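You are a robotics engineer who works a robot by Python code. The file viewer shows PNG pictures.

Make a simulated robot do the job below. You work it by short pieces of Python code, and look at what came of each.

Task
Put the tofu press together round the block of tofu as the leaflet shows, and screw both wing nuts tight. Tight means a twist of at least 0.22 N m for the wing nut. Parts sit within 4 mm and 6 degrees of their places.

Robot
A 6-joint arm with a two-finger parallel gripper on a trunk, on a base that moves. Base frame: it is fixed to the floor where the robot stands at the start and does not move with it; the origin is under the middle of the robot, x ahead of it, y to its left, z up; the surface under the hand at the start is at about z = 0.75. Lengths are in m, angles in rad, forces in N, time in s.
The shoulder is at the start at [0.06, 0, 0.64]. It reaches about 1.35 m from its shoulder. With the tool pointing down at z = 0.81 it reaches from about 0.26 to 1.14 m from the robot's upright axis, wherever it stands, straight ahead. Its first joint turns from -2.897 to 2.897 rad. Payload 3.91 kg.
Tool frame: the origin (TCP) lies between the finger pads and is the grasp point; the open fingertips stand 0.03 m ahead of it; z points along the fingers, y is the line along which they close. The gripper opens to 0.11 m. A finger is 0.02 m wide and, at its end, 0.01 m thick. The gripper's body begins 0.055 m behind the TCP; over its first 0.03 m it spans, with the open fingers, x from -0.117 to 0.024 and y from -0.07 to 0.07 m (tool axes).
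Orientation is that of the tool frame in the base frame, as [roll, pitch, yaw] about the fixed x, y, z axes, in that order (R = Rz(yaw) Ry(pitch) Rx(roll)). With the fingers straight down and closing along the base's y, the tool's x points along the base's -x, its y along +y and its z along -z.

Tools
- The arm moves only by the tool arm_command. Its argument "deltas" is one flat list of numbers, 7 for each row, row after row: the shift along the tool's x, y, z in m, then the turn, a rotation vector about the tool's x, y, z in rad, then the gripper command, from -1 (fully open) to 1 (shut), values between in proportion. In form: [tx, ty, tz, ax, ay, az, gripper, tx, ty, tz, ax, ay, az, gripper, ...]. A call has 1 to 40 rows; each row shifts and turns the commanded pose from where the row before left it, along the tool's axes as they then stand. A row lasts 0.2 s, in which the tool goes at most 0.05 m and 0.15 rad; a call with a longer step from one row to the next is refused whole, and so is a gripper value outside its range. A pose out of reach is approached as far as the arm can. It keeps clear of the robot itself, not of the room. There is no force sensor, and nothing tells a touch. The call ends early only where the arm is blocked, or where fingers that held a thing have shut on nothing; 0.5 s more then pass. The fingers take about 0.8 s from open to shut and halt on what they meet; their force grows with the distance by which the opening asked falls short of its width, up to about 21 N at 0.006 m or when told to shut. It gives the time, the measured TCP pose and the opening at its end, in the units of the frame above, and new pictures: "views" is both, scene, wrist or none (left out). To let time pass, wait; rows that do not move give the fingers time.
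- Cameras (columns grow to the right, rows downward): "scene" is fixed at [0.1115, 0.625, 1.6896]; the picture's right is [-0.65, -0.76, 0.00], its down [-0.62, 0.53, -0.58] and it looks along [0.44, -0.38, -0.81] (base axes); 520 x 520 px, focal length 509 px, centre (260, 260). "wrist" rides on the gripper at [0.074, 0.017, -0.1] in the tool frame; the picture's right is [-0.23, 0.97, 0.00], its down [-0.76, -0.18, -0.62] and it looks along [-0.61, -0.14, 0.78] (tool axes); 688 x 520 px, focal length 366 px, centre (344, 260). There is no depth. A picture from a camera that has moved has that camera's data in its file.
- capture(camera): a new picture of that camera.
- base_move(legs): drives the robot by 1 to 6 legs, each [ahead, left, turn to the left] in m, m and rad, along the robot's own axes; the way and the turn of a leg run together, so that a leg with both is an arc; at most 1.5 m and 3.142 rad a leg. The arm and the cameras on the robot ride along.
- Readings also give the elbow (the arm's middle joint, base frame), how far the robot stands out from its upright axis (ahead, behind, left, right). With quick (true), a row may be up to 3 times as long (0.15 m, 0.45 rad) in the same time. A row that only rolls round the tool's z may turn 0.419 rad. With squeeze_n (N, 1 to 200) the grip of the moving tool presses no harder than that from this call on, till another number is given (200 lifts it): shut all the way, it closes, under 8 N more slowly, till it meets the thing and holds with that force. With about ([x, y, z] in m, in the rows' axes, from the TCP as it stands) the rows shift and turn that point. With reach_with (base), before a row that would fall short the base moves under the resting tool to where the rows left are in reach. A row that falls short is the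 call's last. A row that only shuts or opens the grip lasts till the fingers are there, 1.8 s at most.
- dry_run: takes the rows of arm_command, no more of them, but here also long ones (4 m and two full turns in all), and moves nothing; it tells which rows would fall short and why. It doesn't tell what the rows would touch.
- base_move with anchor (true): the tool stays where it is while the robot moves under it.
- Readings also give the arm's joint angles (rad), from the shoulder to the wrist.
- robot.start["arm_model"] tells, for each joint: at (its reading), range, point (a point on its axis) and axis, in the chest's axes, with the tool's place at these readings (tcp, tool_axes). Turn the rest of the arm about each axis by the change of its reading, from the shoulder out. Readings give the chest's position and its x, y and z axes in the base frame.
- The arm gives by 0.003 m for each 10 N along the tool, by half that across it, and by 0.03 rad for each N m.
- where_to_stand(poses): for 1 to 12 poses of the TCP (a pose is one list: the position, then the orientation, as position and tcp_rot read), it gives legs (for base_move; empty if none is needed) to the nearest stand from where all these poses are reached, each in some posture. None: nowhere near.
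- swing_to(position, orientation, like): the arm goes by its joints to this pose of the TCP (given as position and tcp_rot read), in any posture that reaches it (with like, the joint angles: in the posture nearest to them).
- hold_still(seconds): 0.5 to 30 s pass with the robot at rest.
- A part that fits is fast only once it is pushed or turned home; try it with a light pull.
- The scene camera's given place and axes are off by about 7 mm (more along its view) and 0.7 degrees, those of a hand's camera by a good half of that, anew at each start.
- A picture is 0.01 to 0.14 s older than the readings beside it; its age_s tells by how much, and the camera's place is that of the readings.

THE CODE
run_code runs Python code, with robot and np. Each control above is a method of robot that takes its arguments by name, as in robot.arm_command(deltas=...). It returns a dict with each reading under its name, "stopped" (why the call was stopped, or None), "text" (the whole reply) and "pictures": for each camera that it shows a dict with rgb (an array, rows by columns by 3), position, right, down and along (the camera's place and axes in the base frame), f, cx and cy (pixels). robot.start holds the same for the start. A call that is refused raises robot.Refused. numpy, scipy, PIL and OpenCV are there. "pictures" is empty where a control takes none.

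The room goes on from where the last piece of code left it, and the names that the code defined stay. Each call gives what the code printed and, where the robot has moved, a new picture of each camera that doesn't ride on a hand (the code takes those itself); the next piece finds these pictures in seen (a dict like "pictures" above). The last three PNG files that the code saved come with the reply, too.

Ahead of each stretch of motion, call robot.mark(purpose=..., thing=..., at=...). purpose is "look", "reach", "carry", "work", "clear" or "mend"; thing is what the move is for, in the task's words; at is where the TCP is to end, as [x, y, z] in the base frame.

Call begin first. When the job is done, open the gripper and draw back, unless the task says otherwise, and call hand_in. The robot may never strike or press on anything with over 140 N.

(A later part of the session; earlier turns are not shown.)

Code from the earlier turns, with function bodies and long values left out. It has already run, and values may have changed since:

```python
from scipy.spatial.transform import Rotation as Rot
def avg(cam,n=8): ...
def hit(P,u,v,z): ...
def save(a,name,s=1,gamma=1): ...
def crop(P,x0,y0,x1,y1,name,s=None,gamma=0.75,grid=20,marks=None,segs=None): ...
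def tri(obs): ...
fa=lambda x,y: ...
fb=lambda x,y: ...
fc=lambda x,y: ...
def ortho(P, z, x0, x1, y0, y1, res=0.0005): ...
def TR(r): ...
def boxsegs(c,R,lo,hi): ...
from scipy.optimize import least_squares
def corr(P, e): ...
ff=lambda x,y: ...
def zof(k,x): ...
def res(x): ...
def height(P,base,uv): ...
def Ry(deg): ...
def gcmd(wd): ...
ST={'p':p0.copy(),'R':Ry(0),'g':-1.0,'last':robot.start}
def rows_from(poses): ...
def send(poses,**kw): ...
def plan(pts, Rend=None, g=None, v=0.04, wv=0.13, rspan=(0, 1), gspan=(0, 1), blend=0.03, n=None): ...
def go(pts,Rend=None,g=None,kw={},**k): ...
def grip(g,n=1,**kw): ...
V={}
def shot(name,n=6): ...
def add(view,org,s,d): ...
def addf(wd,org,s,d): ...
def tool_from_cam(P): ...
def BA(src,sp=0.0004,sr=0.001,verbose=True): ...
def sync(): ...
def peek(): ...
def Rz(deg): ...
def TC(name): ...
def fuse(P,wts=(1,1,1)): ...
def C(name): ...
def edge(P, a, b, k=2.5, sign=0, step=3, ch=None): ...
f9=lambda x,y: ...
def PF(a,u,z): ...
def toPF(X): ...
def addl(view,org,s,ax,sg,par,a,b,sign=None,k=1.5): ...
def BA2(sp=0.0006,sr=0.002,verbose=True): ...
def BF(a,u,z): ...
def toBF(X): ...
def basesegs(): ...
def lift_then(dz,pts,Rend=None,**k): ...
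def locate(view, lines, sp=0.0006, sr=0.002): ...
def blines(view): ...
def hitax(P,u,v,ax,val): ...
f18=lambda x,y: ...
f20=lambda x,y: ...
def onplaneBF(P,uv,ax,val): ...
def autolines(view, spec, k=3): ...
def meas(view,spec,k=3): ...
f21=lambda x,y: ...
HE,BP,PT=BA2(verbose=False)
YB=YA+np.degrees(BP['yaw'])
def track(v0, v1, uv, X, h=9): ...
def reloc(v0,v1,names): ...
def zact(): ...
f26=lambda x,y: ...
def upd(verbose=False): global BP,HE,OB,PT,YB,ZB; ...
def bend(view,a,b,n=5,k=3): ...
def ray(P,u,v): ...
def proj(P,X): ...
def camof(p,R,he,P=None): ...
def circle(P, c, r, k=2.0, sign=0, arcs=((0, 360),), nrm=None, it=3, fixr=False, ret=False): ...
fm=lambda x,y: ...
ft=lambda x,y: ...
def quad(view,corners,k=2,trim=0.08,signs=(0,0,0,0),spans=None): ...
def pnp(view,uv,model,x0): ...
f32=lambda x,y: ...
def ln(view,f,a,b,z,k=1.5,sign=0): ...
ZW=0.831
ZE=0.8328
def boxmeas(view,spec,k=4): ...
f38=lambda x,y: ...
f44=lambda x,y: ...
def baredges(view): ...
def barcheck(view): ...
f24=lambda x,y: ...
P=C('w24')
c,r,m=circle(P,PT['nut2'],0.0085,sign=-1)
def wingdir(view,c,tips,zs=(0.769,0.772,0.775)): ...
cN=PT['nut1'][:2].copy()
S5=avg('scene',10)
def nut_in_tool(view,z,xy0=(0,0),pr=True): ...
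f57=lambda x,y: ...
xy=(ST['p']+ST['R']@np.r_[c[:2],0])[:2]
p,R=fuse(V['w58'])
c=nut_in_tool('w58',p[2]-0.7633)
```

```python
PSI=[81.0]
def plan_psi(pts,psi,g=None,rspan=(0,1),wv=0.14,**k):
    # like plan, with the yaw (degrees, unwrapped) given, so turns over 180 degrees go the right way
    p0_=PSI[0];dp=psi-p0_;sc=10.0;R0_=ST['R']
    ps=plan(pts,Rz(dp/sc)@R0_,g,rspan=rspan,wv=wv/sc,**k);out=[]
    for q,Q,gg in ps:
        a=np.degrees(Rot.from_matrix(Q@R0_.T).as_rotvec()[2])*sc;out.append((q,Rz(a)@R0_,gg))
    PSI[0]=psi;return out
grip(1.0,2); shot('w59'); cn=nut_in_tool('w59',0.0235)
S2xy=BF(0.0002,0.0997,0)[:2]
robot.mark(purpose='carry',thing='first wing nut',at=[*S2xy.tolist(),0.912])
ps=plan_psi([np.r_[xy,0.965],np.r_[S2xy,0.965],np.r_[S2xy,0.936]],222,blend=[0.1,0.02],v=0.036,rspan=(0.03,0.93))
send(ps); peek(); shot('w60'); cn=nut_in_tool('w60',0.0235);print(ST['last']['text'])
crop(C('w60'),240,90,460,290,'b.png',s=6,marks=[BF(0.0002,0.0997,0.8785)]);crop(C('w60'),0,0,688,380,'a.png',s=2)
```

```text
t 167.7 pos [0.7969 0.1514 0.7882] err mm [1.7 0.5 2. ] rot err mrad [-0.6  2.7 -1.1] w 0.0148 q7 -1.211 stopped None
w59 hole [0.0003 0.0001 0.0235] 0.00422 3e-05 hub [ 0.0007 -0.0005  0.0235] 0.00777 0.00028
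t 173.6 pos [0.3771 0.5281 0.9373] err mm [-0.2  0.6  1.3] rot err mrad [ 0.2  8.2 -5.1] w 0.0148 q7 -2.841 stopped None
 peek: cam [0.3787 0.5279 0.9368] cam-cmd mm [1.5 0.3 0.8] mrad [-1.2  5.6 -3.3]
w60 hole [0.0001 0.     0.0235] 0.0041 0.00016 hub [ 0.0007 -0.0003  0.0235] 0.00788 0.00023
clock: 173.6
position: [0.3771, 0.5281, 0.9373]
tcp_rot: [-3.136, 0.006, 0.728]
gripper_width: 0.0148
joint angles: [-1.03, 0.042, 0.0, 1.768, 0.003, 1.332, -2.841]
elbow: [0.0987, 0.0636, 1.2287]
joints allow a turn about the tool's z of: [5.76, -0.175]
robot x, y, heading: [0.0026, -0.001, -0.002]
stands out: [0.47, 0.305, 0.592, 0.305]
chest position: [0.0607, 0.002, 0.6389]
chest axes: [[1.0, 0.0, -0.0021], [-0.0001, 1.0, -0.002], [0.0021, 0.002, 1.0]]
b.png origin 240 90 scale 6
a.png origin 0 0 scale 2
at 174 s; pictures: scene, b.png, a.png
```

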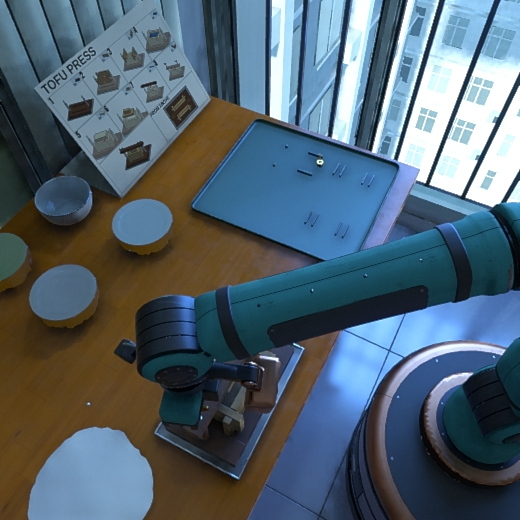

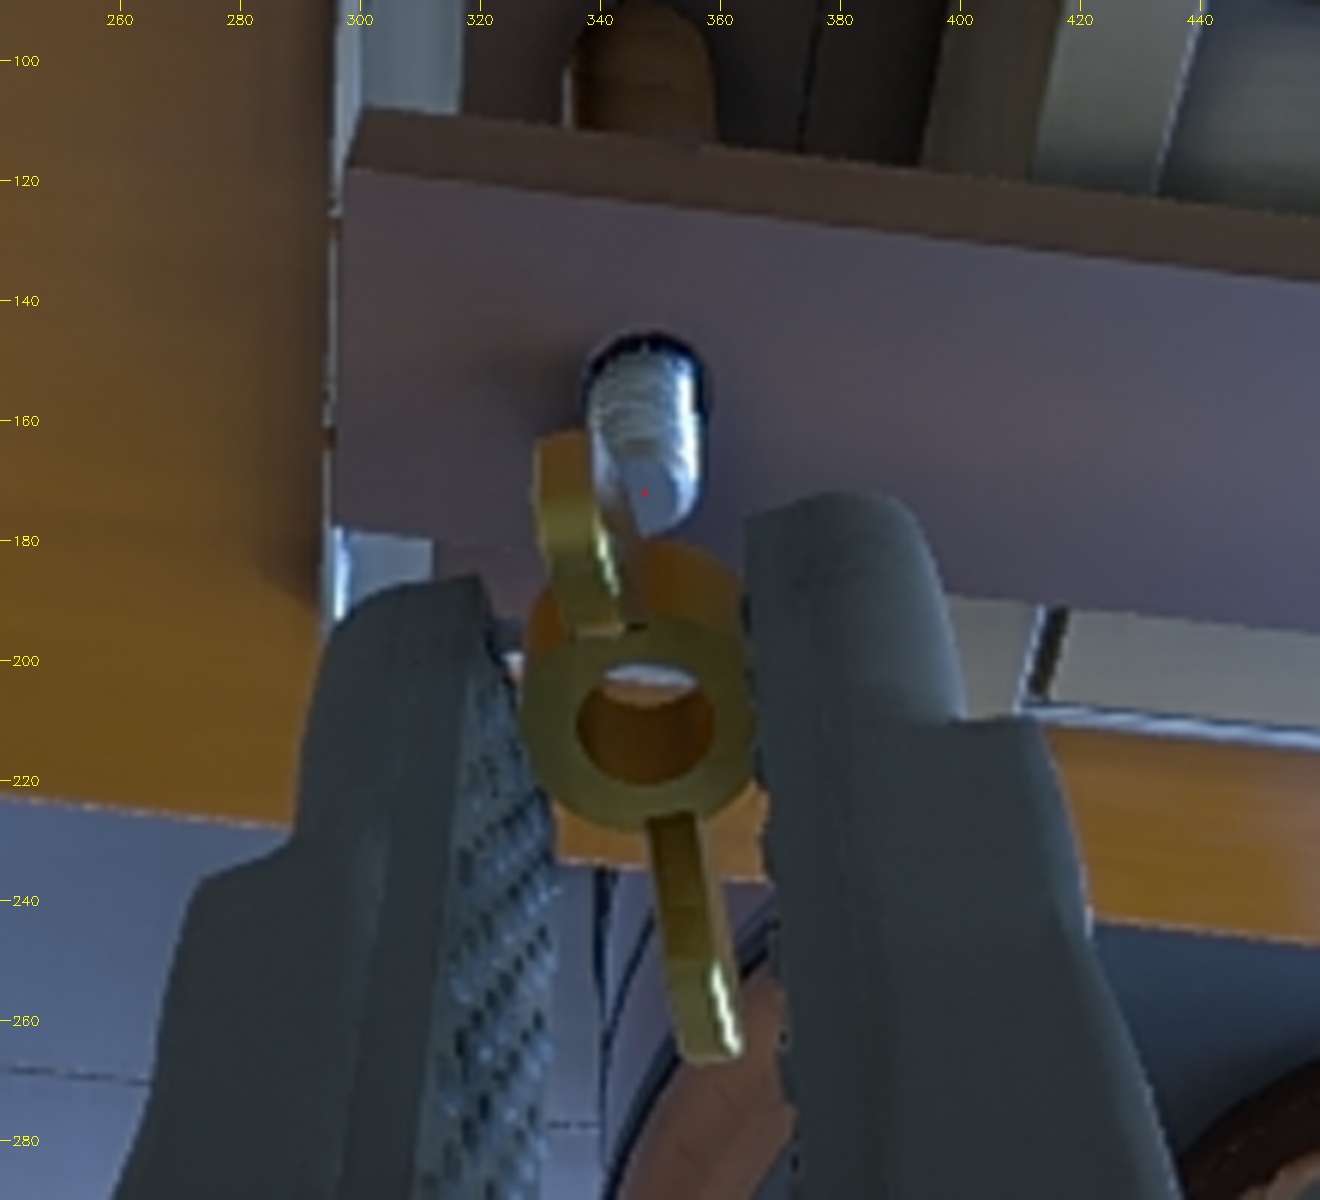

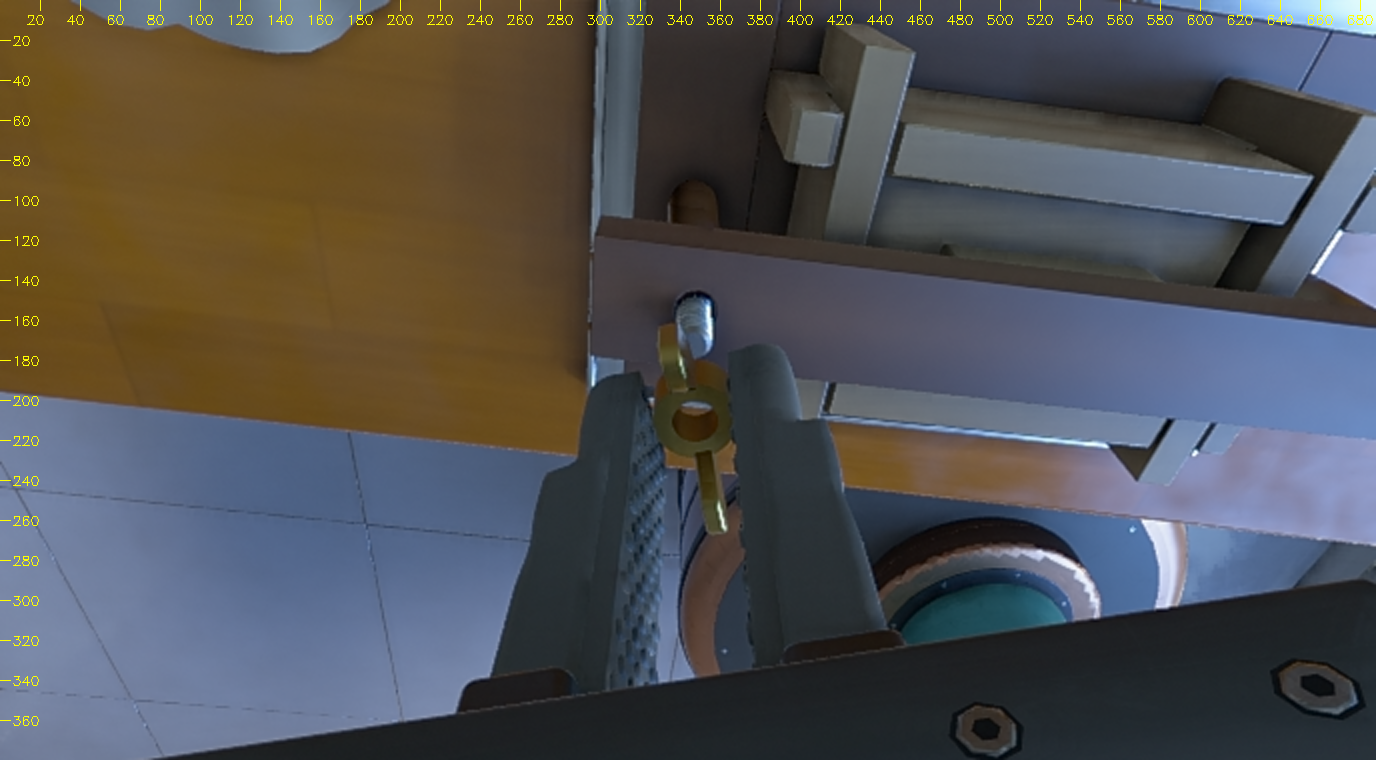

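```python
ZBAR=0.8628
def studpos(view,sg):
    P=C(view);p,R=fuse(V[view]);c,r,m=circle(P,BF(0,sg*0.1,0.8785),0.003,k=2);print('tip',toBF(c),r,m);return c
def barpos(view,sg):
    o=boxmeas(view,[(0,0.015,ZBAR,sg*0.03,sg*0.085,0),(0,-0.015,ZBAR,sg*0.0,sg*0.05,0),(1,sg*0.1225,ZBAR,0.002,0.013,0)],k=3);return o
f60=lambda x,y:(240+x/6,90+y/6)
def nutBF(view,c,dz=0.01):
    p,R=fuse(V[view]);return toBF(p+R@(np.array(c)+[0,0,dz]))
CN=np.array([0.0003,0,0.0236])
print('tip',toBF(hit(C('w60'),*f60(646,495),0.8785)));barpos('w60',1);print('corner',toBF(hit(C('w60'),*f60(346,168),ZBAR)));print('nut',nutBF('w60',CN))
xy=ST['p'][:2].copy()
go([np.r_[xy,0.9145]],v=0.007); peek(); shot('w61');barpos('w61',1);print('nut',nutBF('w61',CN))
uv,sc=track('w60','w61',f60(346,168),hit(C('w60'),*f60(346,168),ZBAR),h=5);print('corner',toBF(hit(C('w61'),*uv,ZBAR)),sc)
crop(C('w61'),240,90,460,290,'b.png',s=6,marks=[BF(0.0002,0.0997,0.8785),BF(0.0002,0.0997,ZBAR),hit(C('w60'),*f60(346,168),ZBAR)])
```

```text
tip [-0.      0.0996  0.8785]
   (0, 0.015, 0.8628, 0.03, 0.085) [0.0158 0.016 ]
   (0, -0.015, 0.8628, 0.0, 0.05) [-0.0139 -0.0137]
   (1, 0.1225, 0.8628, 0.002, 0.013) [0.1239 0.1238]
corner [0.0162 0.124  0.8628]
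nut [0.0009 0.1    0.9031]
t 175.4 pos [0.3782 0.5271 0.9143] err mm [ 0.9 -0.4 -0.2] rot err mrad [ 0.2  8.2 -5.1] w 0.0148 q7 -2.841 stopped None
 peek: cam [0.3786 0.5264 0.9162] cam-cmd mm [ 1.3 -1.1  1.7] mrad [-2.4  5.4 -5.3]
   (0, 0.015, 0.8628, 0.03, 0.085) [0.0153 0.0156]
   (0, -0.015, 0.8628, 0.0, 0.05) [-0.0147 -0.0144]
   (1, 0.1225, 0.8628, 0.002, 0.013) [0.1238 0.1237]
nut [0.0008 0.0991 0.8814]
corner [0.0191 0.1231 0.8628] 0.68518645
b.png origin 240 90 scale 6
at 175 s; pictures: scene, b.png
```

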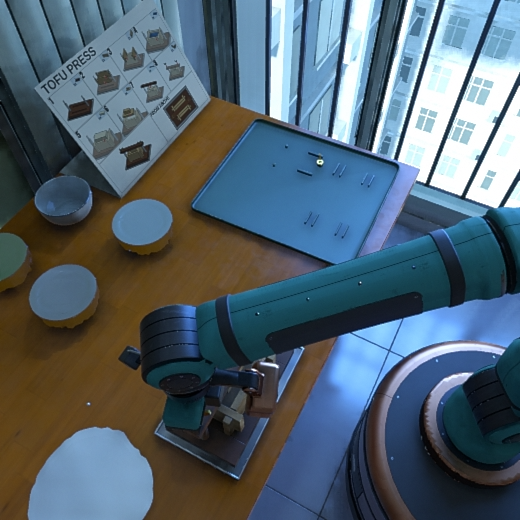

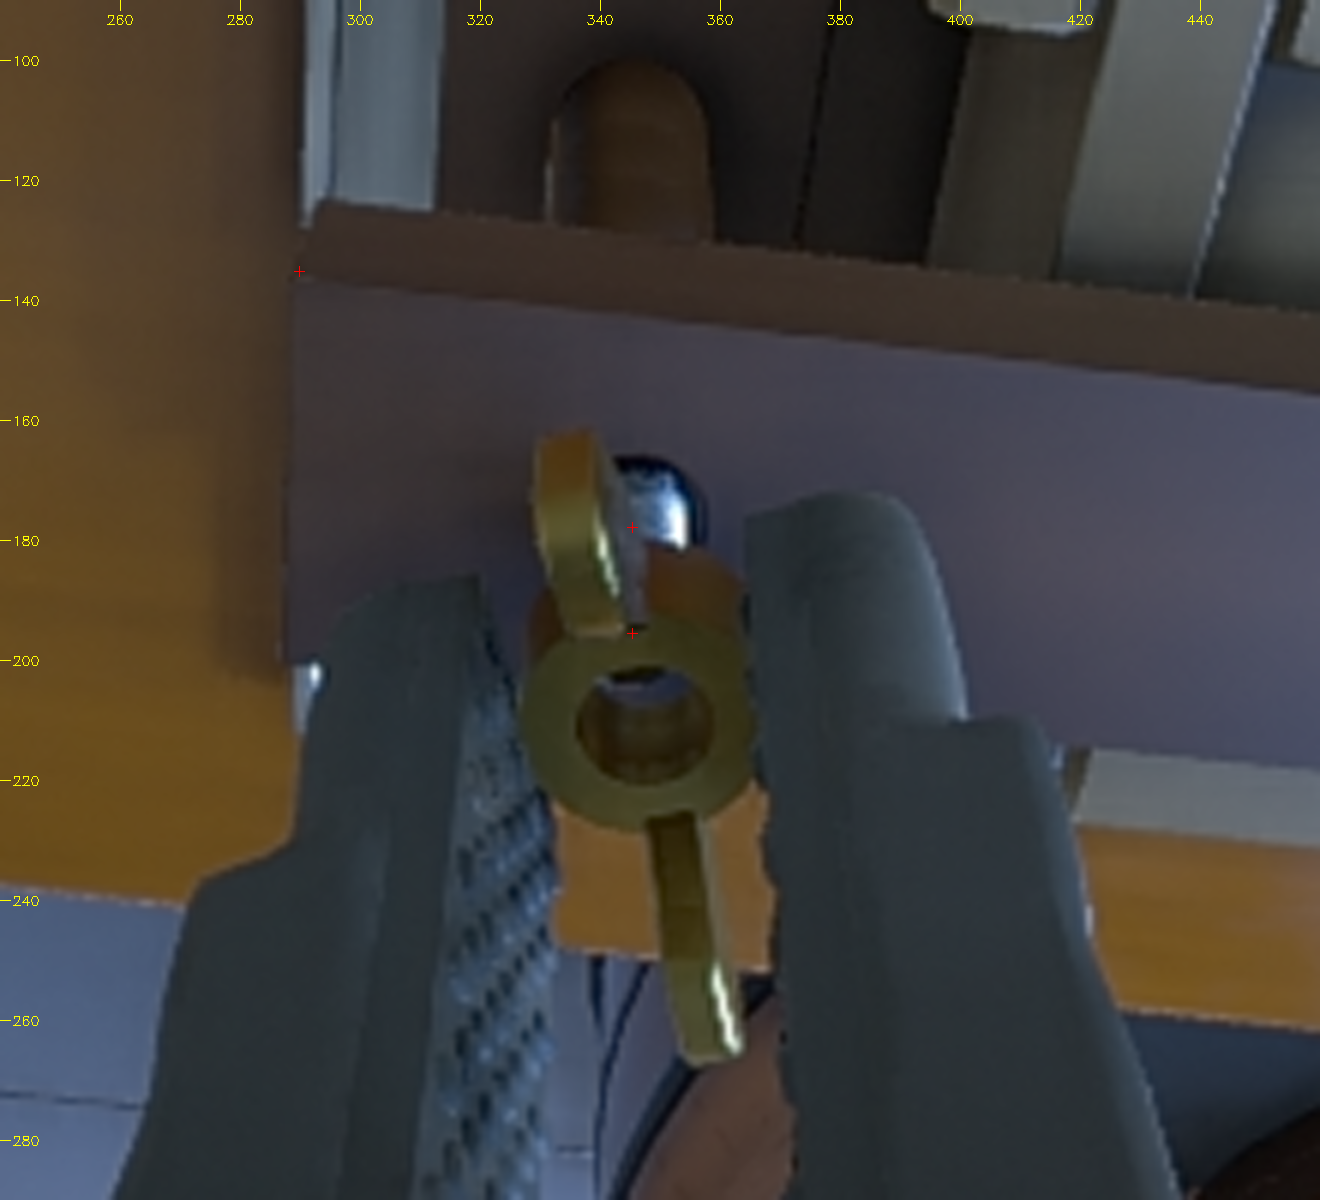

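```python
xy=(ST['p']+Rz(YB)@[-0.001,0.0004,0])[:2]
go([np.r_[xy,0.9132],np.r_[xy,0.9085]],v=0.002,blend=0.0007); peek(); shot('w62');barpos('w62',1);print('nut',nutBF('w62',CN));nut_in_tool('w62',0.0236)
crop(C('w62'),240,90,460,290,'b.png',s=6,marks=[BF(0.0002,0.0997,0.8785),BF(0.0002,0.0997,ZBAR)])
```

```text
t 176.6 pos [0.376  0.5286 0.9108] err mm [-0.2  1.1  2.3] rot err mrad [ 0.2  8.2 -5.1] w 0.0148 q7 -2.84 stopped None
 peek: cam [0.377  0.5274 0.9098] cam-cmd mm [ 0.8 -0.1  1.3] mrad [-0.4  6.8 -3.9]
   (0, 0.015, 0.8628, 0.03, 0.085) [0.0153 0.0156]
   (0, -0.015, 0.8628, 0.0, 0.05) [-0.0144 -0.0141]
   (1, 0.1225, 0.8628, 0.002, 0.013) [0.1237 0.1237]
nut [-0.0004  0.1005  0.8761]
w62 hole [0.0003 0.0001 0.0236] 0.00423 3e-05 hub [ 0.0006 -0.0003  0.0236] 0.00788 0.00025
b.png origin 240 90 scale 6
at 177 s; pictures: scene, b.png
```

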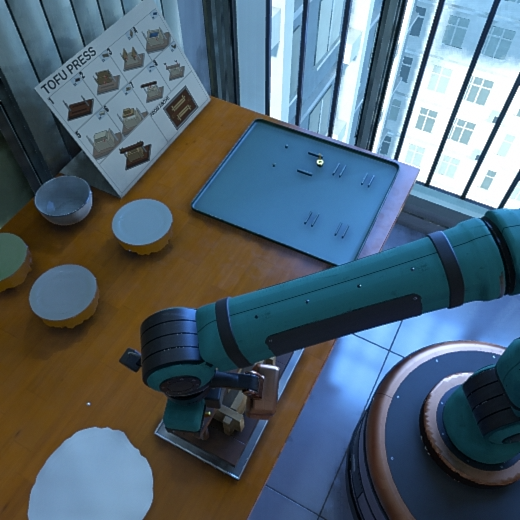

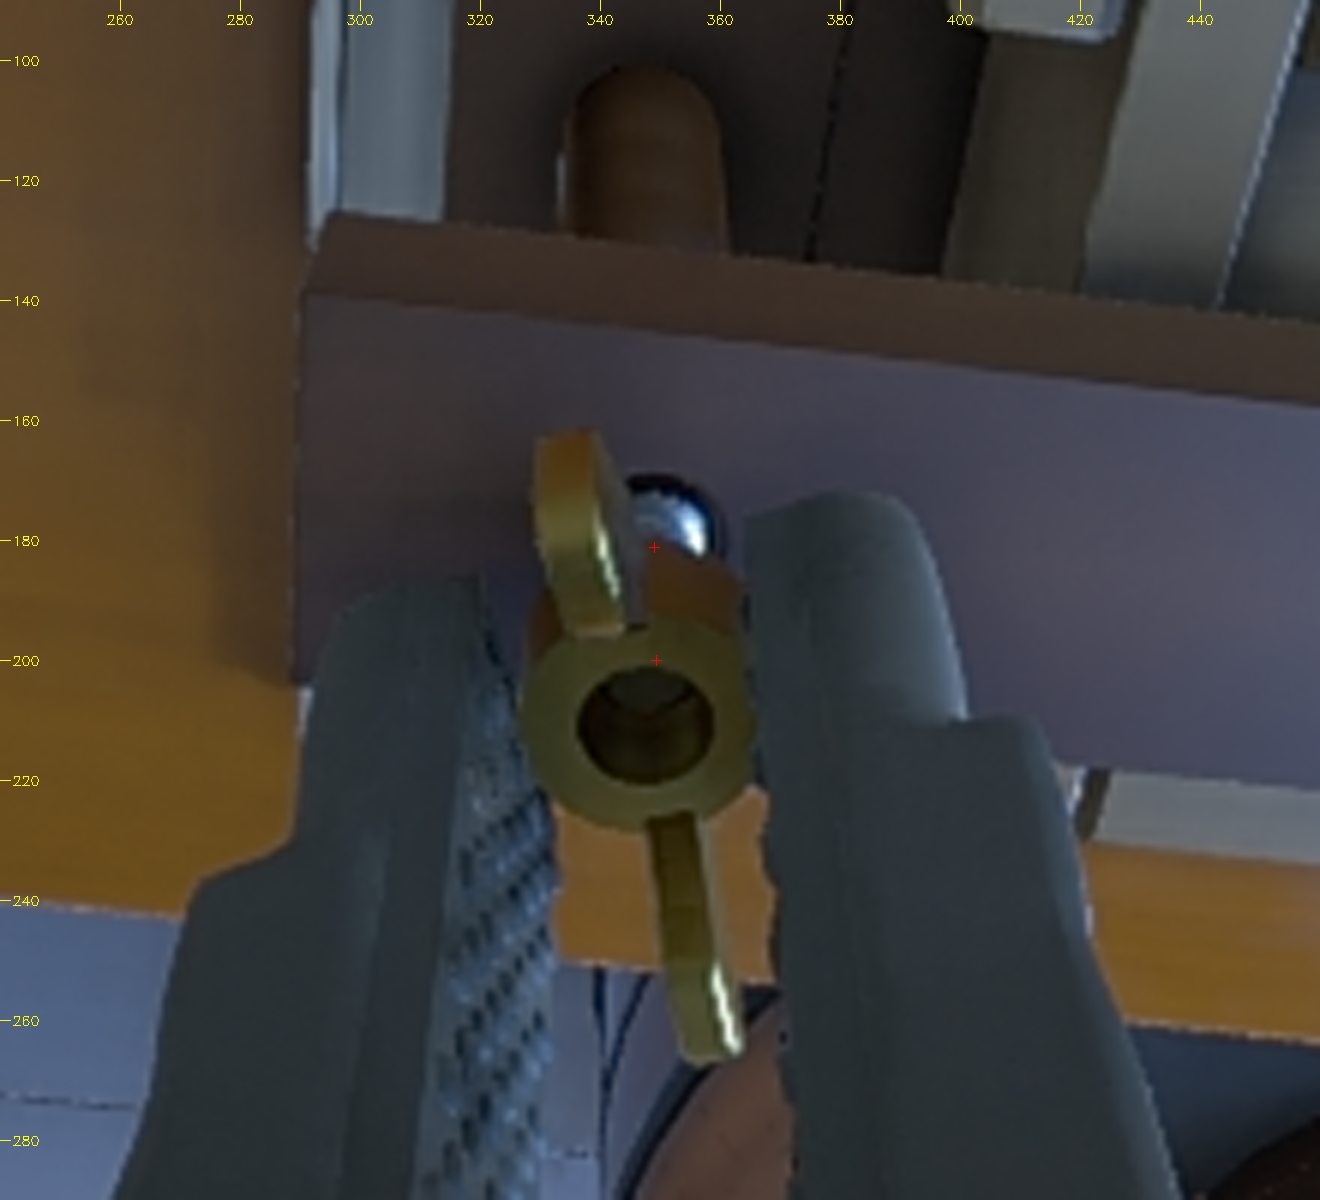

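```python
xy=(ST['p']+Rz(YB)@[0.0001,-0.0005,0])[:2]
robot.mark(purpose='work',thing='first wing nut',at=[*xy.tolist(),0.897])
go([np.r_[xy,0.9062]],n=2); peek(); shot('w63');barpos('w63',1);print('nut',nutBF('w63',CN));nut_in_tool('w63',0.0236)
crop(C('w63'),240,90,460,290,'b.png',s=6,marks=[BF(0.0002,0.0997,0.8785),BF(0.0002,0.0997,ZBAR)],gamma=0.6)
```

```text
t 177.2 pos [0.3778 0.5266 0.9086] err mm [ 1.3 -0.5  2.4] rot err mrad [ 0.2  8.2 -5.1] w 0.0148 q7 -2.841 stopped None
 peek: cam [0.3778 0.5268 0.9085] cam-cmd mm [ 1.3 -0.3  2.3] mrad [-2.1  8.5 -2.2]
   (0, 0.015, 0.8628, 0.03, 0.085) [0.015  0.0152]
   (0, -0.015, 0.8628, 0.0, 0.05) [-0.0148 -0.0146]
   (1, 0.1225, 0.8628, 0.002, 0.013) [0.1237 0.1237]
nut [0.0001 0.0992 0.8742]
w63 hole [0.0003 0.0001 0.0236] 0.00422 5e-05 hub [ 0.0006 -0.0004  0.0236] 0.00795 0.00024
b.png origin 240 90 scale 6
at 177 s; pictures: scene, b.png
```

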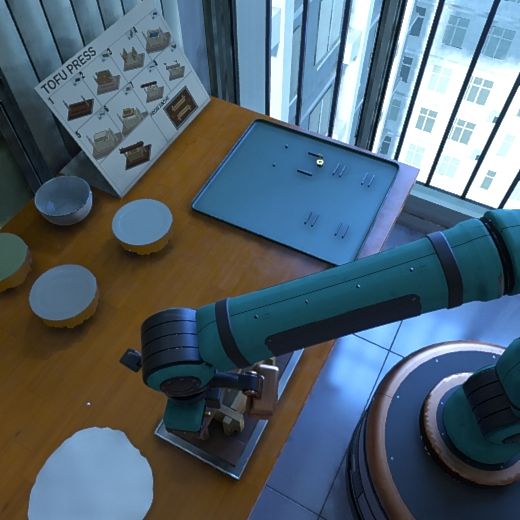

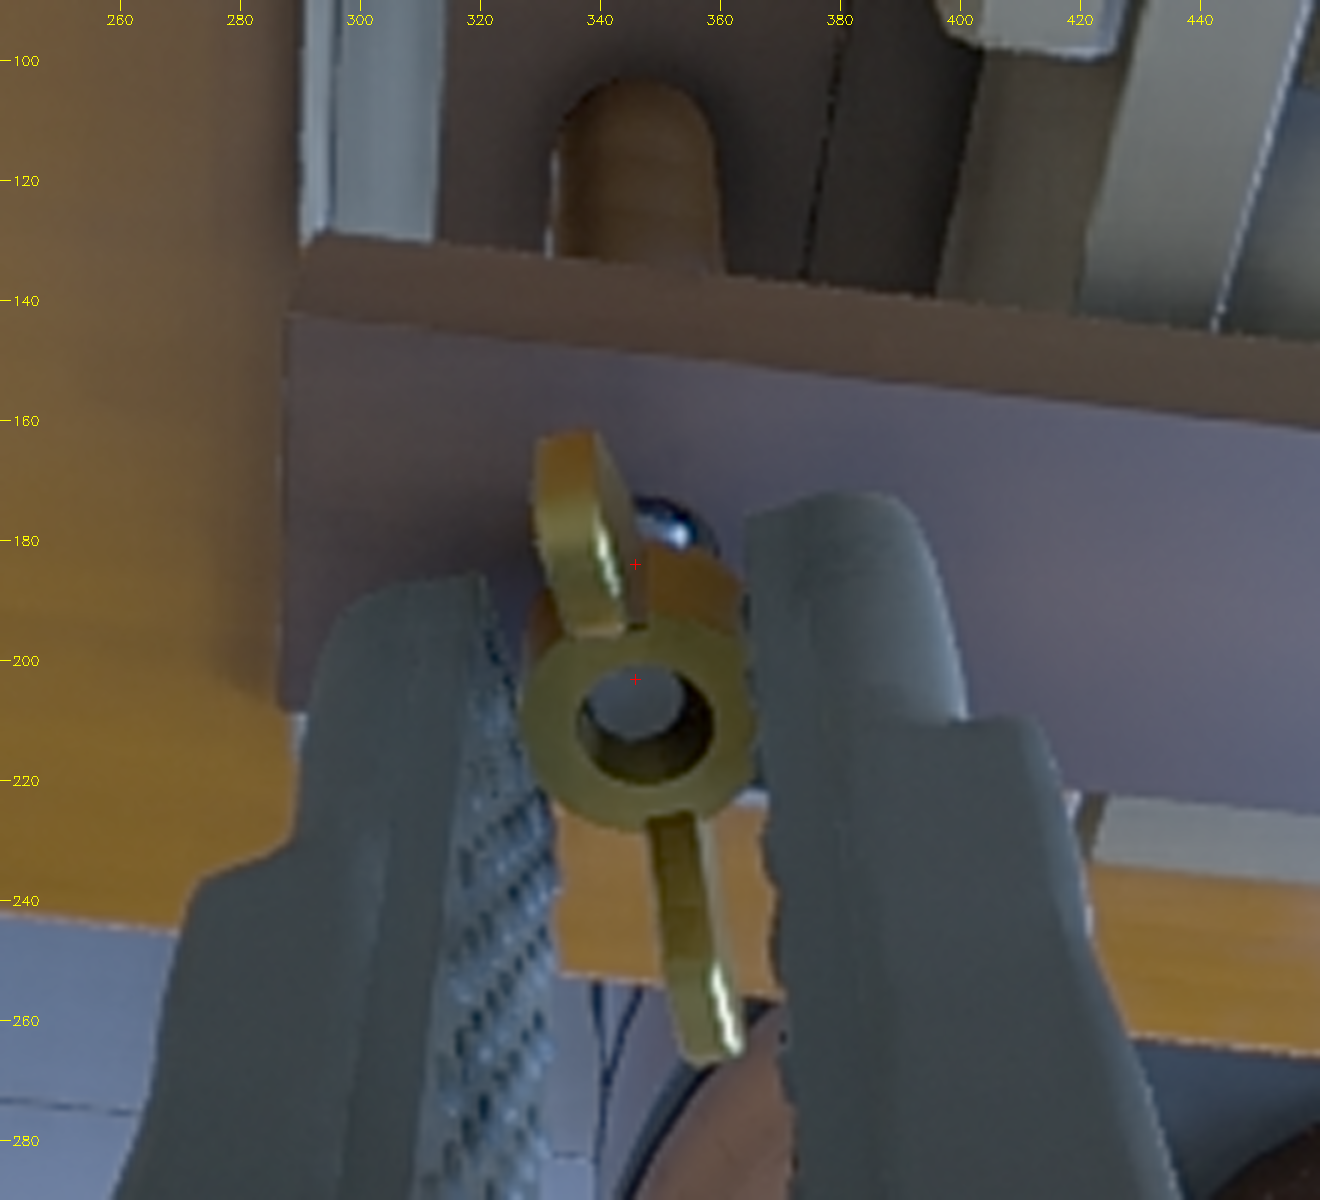

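```python
def edgerow(view):
    P=C(view);e,m=edge(P,proj(P,BF(0.0153,0.03,ZBAR)),proj(P,BF(0.0155,0.085,ZBAR)),k=4);t=(400-e[0,0])/(e[1,0]-e[0,0]);return e[0,1]+t*(e[1,1]-e[0,1])
print([edgerow(v) for v in('w61','w62','w63')]);last=edgerow('w63')
for i in range(4):
    go([ST['p']-[0,0,0.0025]],n=2); peek(); nm='w64_%d'%i;shot(nm,4);V[nm]['pose']=fuse(V[nm],(1,1,0));e=edgerow(nm);print(e)
    if e-last<2.3: break
    last=e
nut_in_tool(nm,0.0236);crop(C(nm),240,90,460,290,'b.png',s=6,gamma=0.6)
```

```text
[np.float64(148.9910383760321), np.float64(151.1244800135585), np.float64(155.08912654215536)]
t 178.0 pos [0.3782 0.5281 0.9057] err mm [1.7 1.  2. ] rot err mrad [ 0.2  8.2 -5.1] w 0.0148 q7 -2.843 stopped None
 peek: cam [0.378  0.529  0.9059] cam-cmd mm [1.6 1.9 2.2] mrad [-1.   7.2 -4.7]
158.25332102996734
t 178.8 pos [0.3773 0.527  0.9029] err mm [ 0.8 -0.1  1.7] rot err mrad [ 2.2  7.4 -5.1] w 0.0148 q7 -2.843 stopped None
 peek: cam [0.3772 0.5268 0.9038] cam-cmd mm [ 0.7 -0.2  2.6] mrad [-0.9  7.6 -3.9]
158.5280635038643
w64_1 hole [0.0004 0.0001 0.0236] 0.00425 3e-05 hub [ 0.0008 -0.0005  0.0236] 0.00791 0.00027
b.png origin 240 90 scale 6
at 179 s; pictures: scene, b.png
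```

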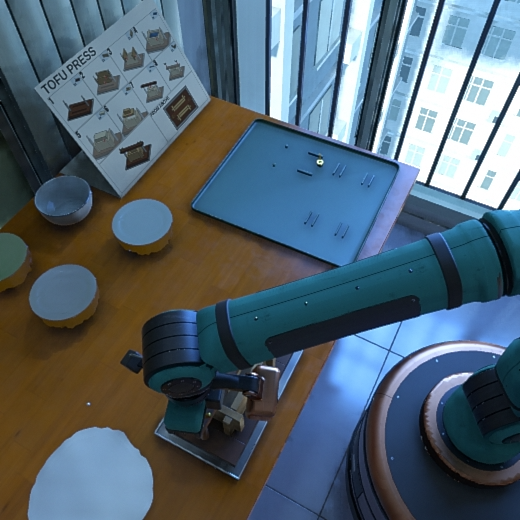

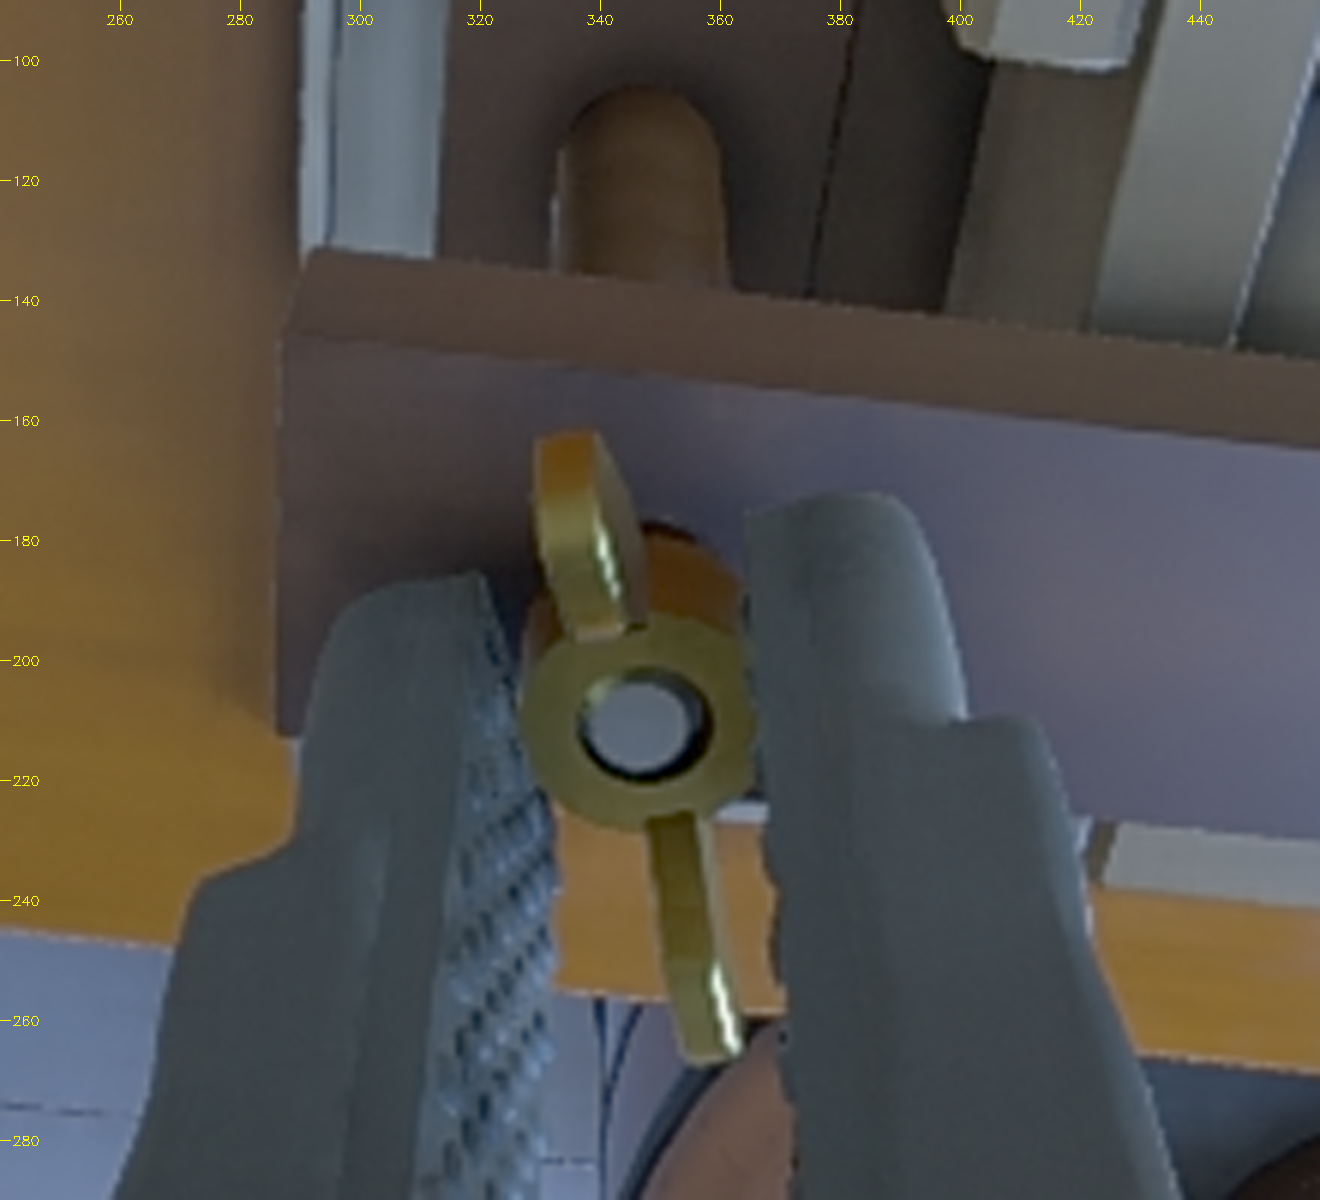

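```python
FP=[(456.5,26,ZE),(414,12.5,ZE),(451,62,ZW),(446.5,87.5,ZW),(656,87.5,ZW),(641,112.5,ZW),(421,55.5,ZW),(417,82.5,ZW),(585.5,243,ZE),(569.5,241,ZE),(665,16.5,0.773)]
FX=np.array([hit(C('w60'),u,v,z) for u,v,z in FP])
def relmove(v0,v1,FX=FX):
    P0=C(v0);U=[];X=[]
    for Xk in FX:
        uv=proj(P0,Xk)
        if not(12<uv[0]<676 and 10<uv[1]<300): continue
        u1,sc=track(v0,v1,uv,Xk,h=7)
        if sc>0.93:U.append(u1);X.append(Xk)
    U=np.array(U);X=np.array(X);b=V[v0].get('pose',fuse(V[v0]))
    f=least_squares(lambda x:np.r_[(proj(camof(b[0]+x[:3],Rot.from_rotvec(x[3:]).as_matrix()@b[1],HE),X)-U).ravel()/0.15,x[3:]/0.002],np.zeros(6),x_scale=1e-3,loss='soft_l1')
    print(v0,v1,len(U),'shift BF mm',Rz(YB).T@f.x[:3]*1e3,'rot',f.x[3:]*1e3,np.abs(f.fun).max().round(1));return f.x
for a,b in[('w61','w62'),('w62','w63'),('w63','w64_0'),('w64_0','w64_1')]: relmove(a,b)
im=np.concatenate([V[v]['rgb'][150:250,305:385] for v in('w62','w63','w64_0','w64_1')],1);save(im,'a.png',5,0.6)
```

```text
w61 w62 8 shift BF mm [-0.5964  1.0392 -4.2527] rot [-0.1406  1.2114 -0.059 ] 9.8
w62 w63 7 shift BF mm [ 0.573  -0.5759 -2.6753] rot [-0.2931  0.1738  0.0853] 2.1
w63 w64_0 8 shift BF mm [ 0.1447  0.2117 -2.8707] rot [-0.9313  0.0381 -0.8775] 2.8
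w64_0 w64_1 8 shift BF mm [-0.7409 -0.1222 -1.7519] rot [ 1.8298 -0.1943  1.2153] 3.9
at 179 s; pictures: a.png
```

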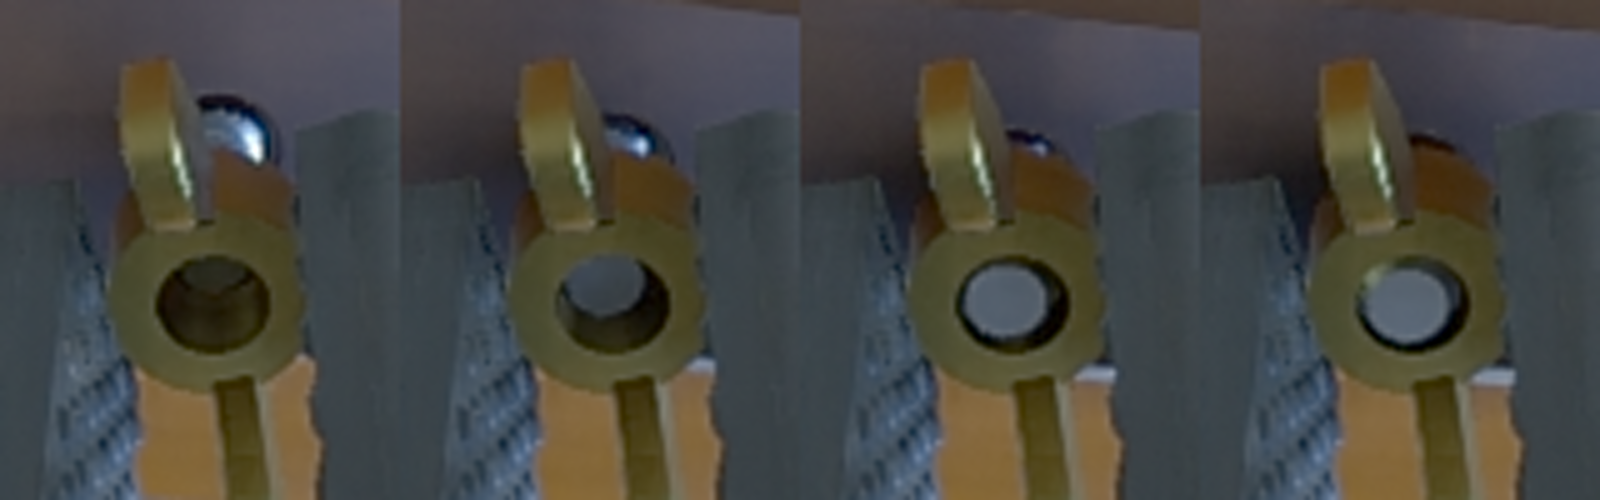

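```python
def roll(deg,dz=0,rate=0.40,g=None,**kw):
    # clockwise (seen from above) for deg>0; eased; dz (down) goes into the slow first and last rows
    A=np.radians(abs(deg));g=ST['g'] if g is None else g
    if A>0.45:
        n=int(np.ceil((A-0.28)/rate));steps=[0.14]+[(A-0.28)/n]*n+[0.14]
    else:
        n=int(np.ceil(A/min(rate,0.14)));steps=[A/n]*n
    rows=[[0,0,0,0,0,float(np.sign(deg)*s),g] for s in steps]
    rows[0][2]+=dz/2;rows[-1][2]+=dz/2
    r=robot.arm_command(deltas=[float(v) for row in rows for v in row],**kw)
    ST['p']=ST['p']+ST['R'][:,2]*dz;ST['R']=ST['R']@Rot.from_rotvec([0,0,np.radians(deg)]).as_matrix();ST['g']=g;ST['last']=r;PSI[0]-=deg
    p,R=TR(r);print('t',r['clock'],'psi',round(PSI[0],1),'pos',p,'err mm',np.round((p-ST['p'])*1e3,1),'mrad',np.round(Rot.from_matrix(R@ST['R'].T).as_rotvec()*1e3,1),'w',r['gripper_width'],'q7',r['joint angles'][6],'stopped',r['stopped'])
    return r
def strip(vs,name='a.png',s=5): save(np.concatenate([V[v]['rgb'][140:285,285:410] for v in vs],1),name,s,0.6)
r=roll(165,dz=0.0008);peek();shot('n1')
strip(['w64_1','n1'])
```

```text
t 181.3 psi 57 pos [0.3768 0.5283 0.9027] err mm [0.3 1.2 2.3] mrad [8.3 3.7 3.8] w 0.0148 q7 0.03 stopped None
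 peek: cam [0.3782 0.5271 0.9016] cam-cmd mm [ 1.7 -0.   1.2] mrad [7.5 1.1 5.4]
at 181 s; pictures: scene, a.png
```

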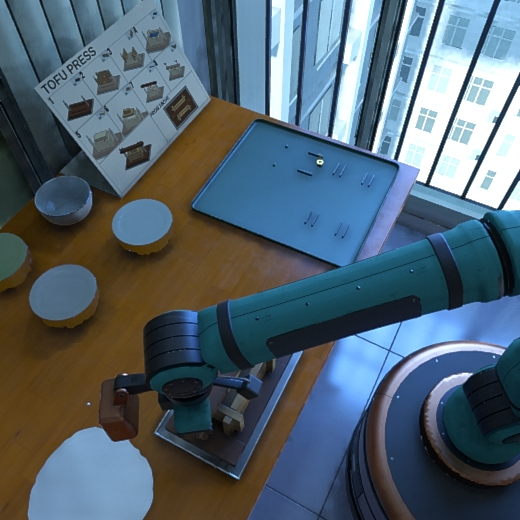

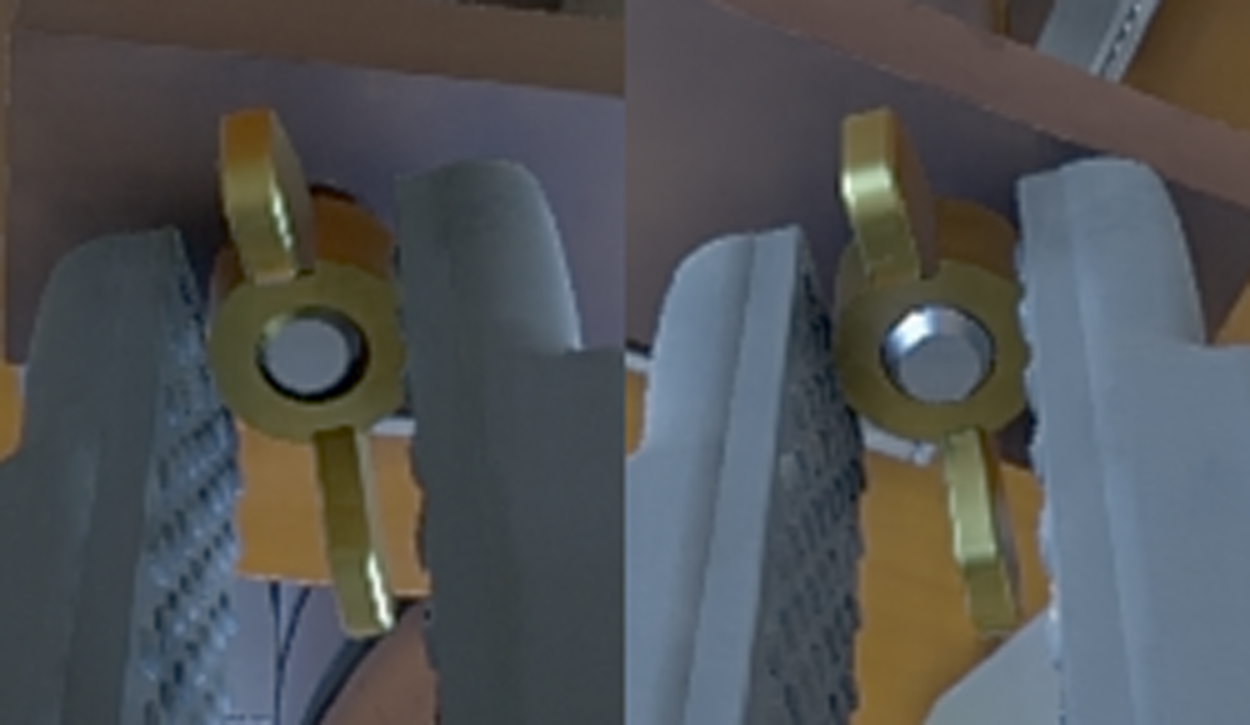

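```python
def protr(view,zs=np.arange(-0.001,0.009,0.0007),z0=0.0236,c=None):
    T=TC(view);c=CN if c is None else c;best=None
    for dz in zs:
        cc,r,m=circle(T,c-[0,0,dz],0.0031,k=1.2,it=2)
        sc=m+abs(r-0.0031)*0.5+0.1*np.linalg.norm(cc[:2]-c[:2])
        if best is None or sc<best[0]:best=(sc,cc,r,m)
    X=hitax(T,*proj(T,best[1]),0,c[0]);print(view,'protrusion mm',round((c[2]-X[2])*1e3,2),'y',round(X[1]*1e3,2),'r',round(best[2],5),round(best[3],5));return c[2]-X[2]
protr('w64_1');protr('n1')
r=roll(163,dz=0.0013);peek();shot('n2');protr('n2')
strip(['n1','n2'])
```

```text
w64_1 protrusion mm -0.02 y -0.3 r 0.00312 4e-05
n1 protrusion mm 1.87 y 0.24 r 0.00299 5e-05
t 183.7 psi -106 pos [0.3767 0.5267 0.9012] err mm [ 0.2 -0.4  2.1] mrad [ 4.4  4.5 -1.5] w 0.0142 q7 2.878 stopped None
 peek: cam [0.3779 0.526  0.9021] cam-cmd mm [ 1.4 -1.1  3. ] mrad [ 2.3  5.  -0.4]
n2 protrusion mm 0.65 y -0.03 r 0.00315 8e-05
at 184 s; pictures: scene, a.png
```

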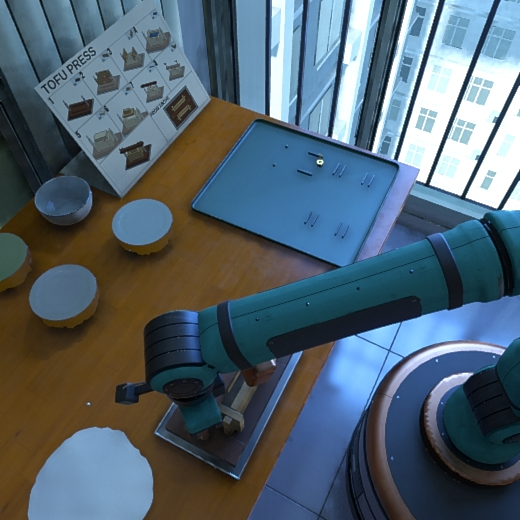

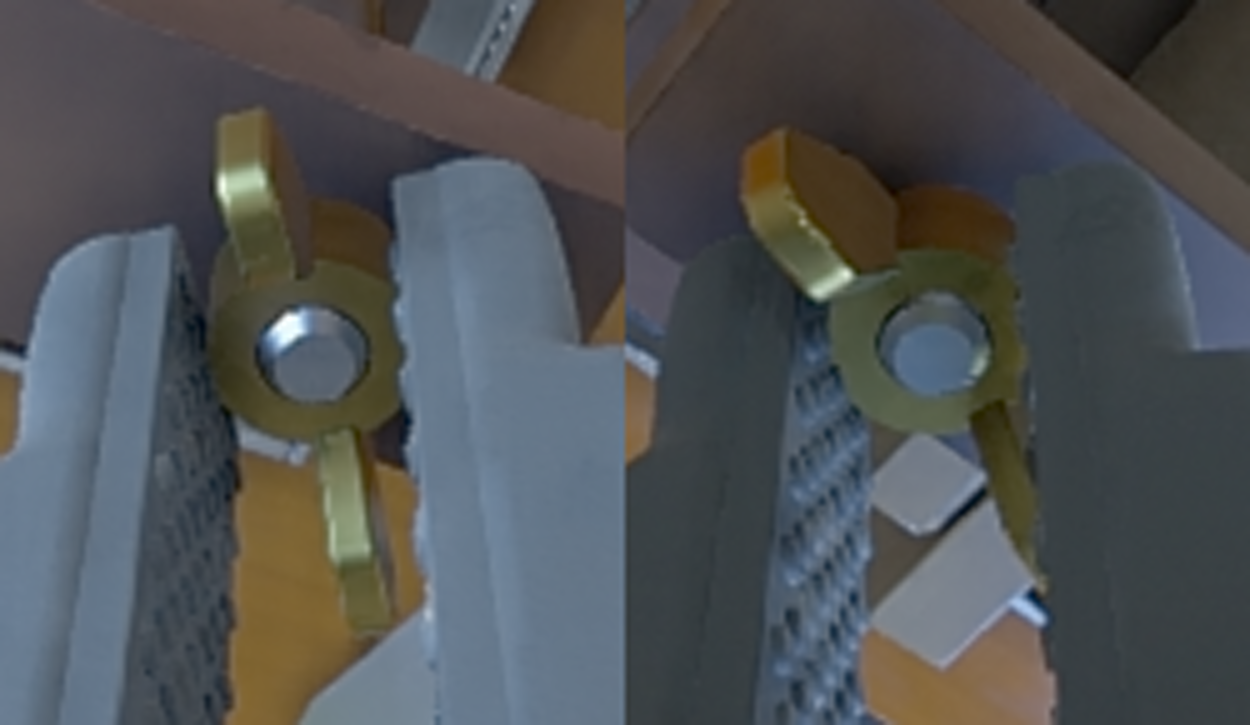

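```python
def nutstate(view,z=0.0236,g=(0,0)):
    T=TC(view);best=None
    for dx in(-0.001,0,0.001):
      for dy in(-0.0007,0,0.0007):
        c,r,m=circle(T,[g[0]+dx,g[1]+dy,z],0.008,k=1.5,it=2)
        sc=m+abs(r-0.008)*0.3
        if best is None or sc<best[0]:best=(sc,c,r,m)
    print(view,'hub',best[1]*1e3,round(best[2],5),round(best[3],5));pr=protr(view,c=best[1]);return best[1],pr
for v in('w64_1','n1','n2'): c,pr=nutstate(v)
def wingsegs(c,ang):
    R=Rot.from_euler('z',ang,degrees=True).as_matrix();pl=np.array([[0.0068,0],[0.0125,-0.0075],[0.018,-0.0085],[0.0215,-0.0045]]);s=[]
    for sx in(1,-1):
        for y in(-0.0016,0.0016):
            q=[c+R@[sx*a,y,b] for a,b in pl];s+=list(zip(q[:-1],q[1:]))
    return s
crop(TC('n2'),285,140,410,285,'a.png',s=7,segs=wingsegs(c,-22.5),gamma=0.6);crop(TC('n1'),285,140,410,285,'c.png',s=7,segs=wingsegs(CN,0),gamma=0.6)
V['n2']['pose']=fuse(V['n2'],(1,1,0));crop(C('n2'),0,0,688,380,'b.png',s=2,segs=basesegs()+boxsegs(BF(0.0005,-0.001,0),Rz(YB),(-.015,-.125,0.848),(.015,.125,ZBAR)))
```

```text
w64_1 hub [ 0.061   0.0182 23.6   ] 0.00791 9e-05
w64_1 protrusion mm -0.43 y -0.36 r 0.00314 4e-05
n1 hub [ 0.4598 -0.0276 23.6   ] 0.00793 0.00011
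n1 protrusion mm 2.14 y 0.27 r 0.00298 6e-05
n2 hub [ 1.2598 -0.0067 23.6   ] 0.00792 0.00013
n2 protrusion mm 2.2 y 0.07 r 0.00305 5e-05
a.png origin 285 140 scale 7
c.png origin 285 140 scale 7
b.png origin 0 0 scale 2
at 184 s; pictures: a.png, c.png, b.png
```

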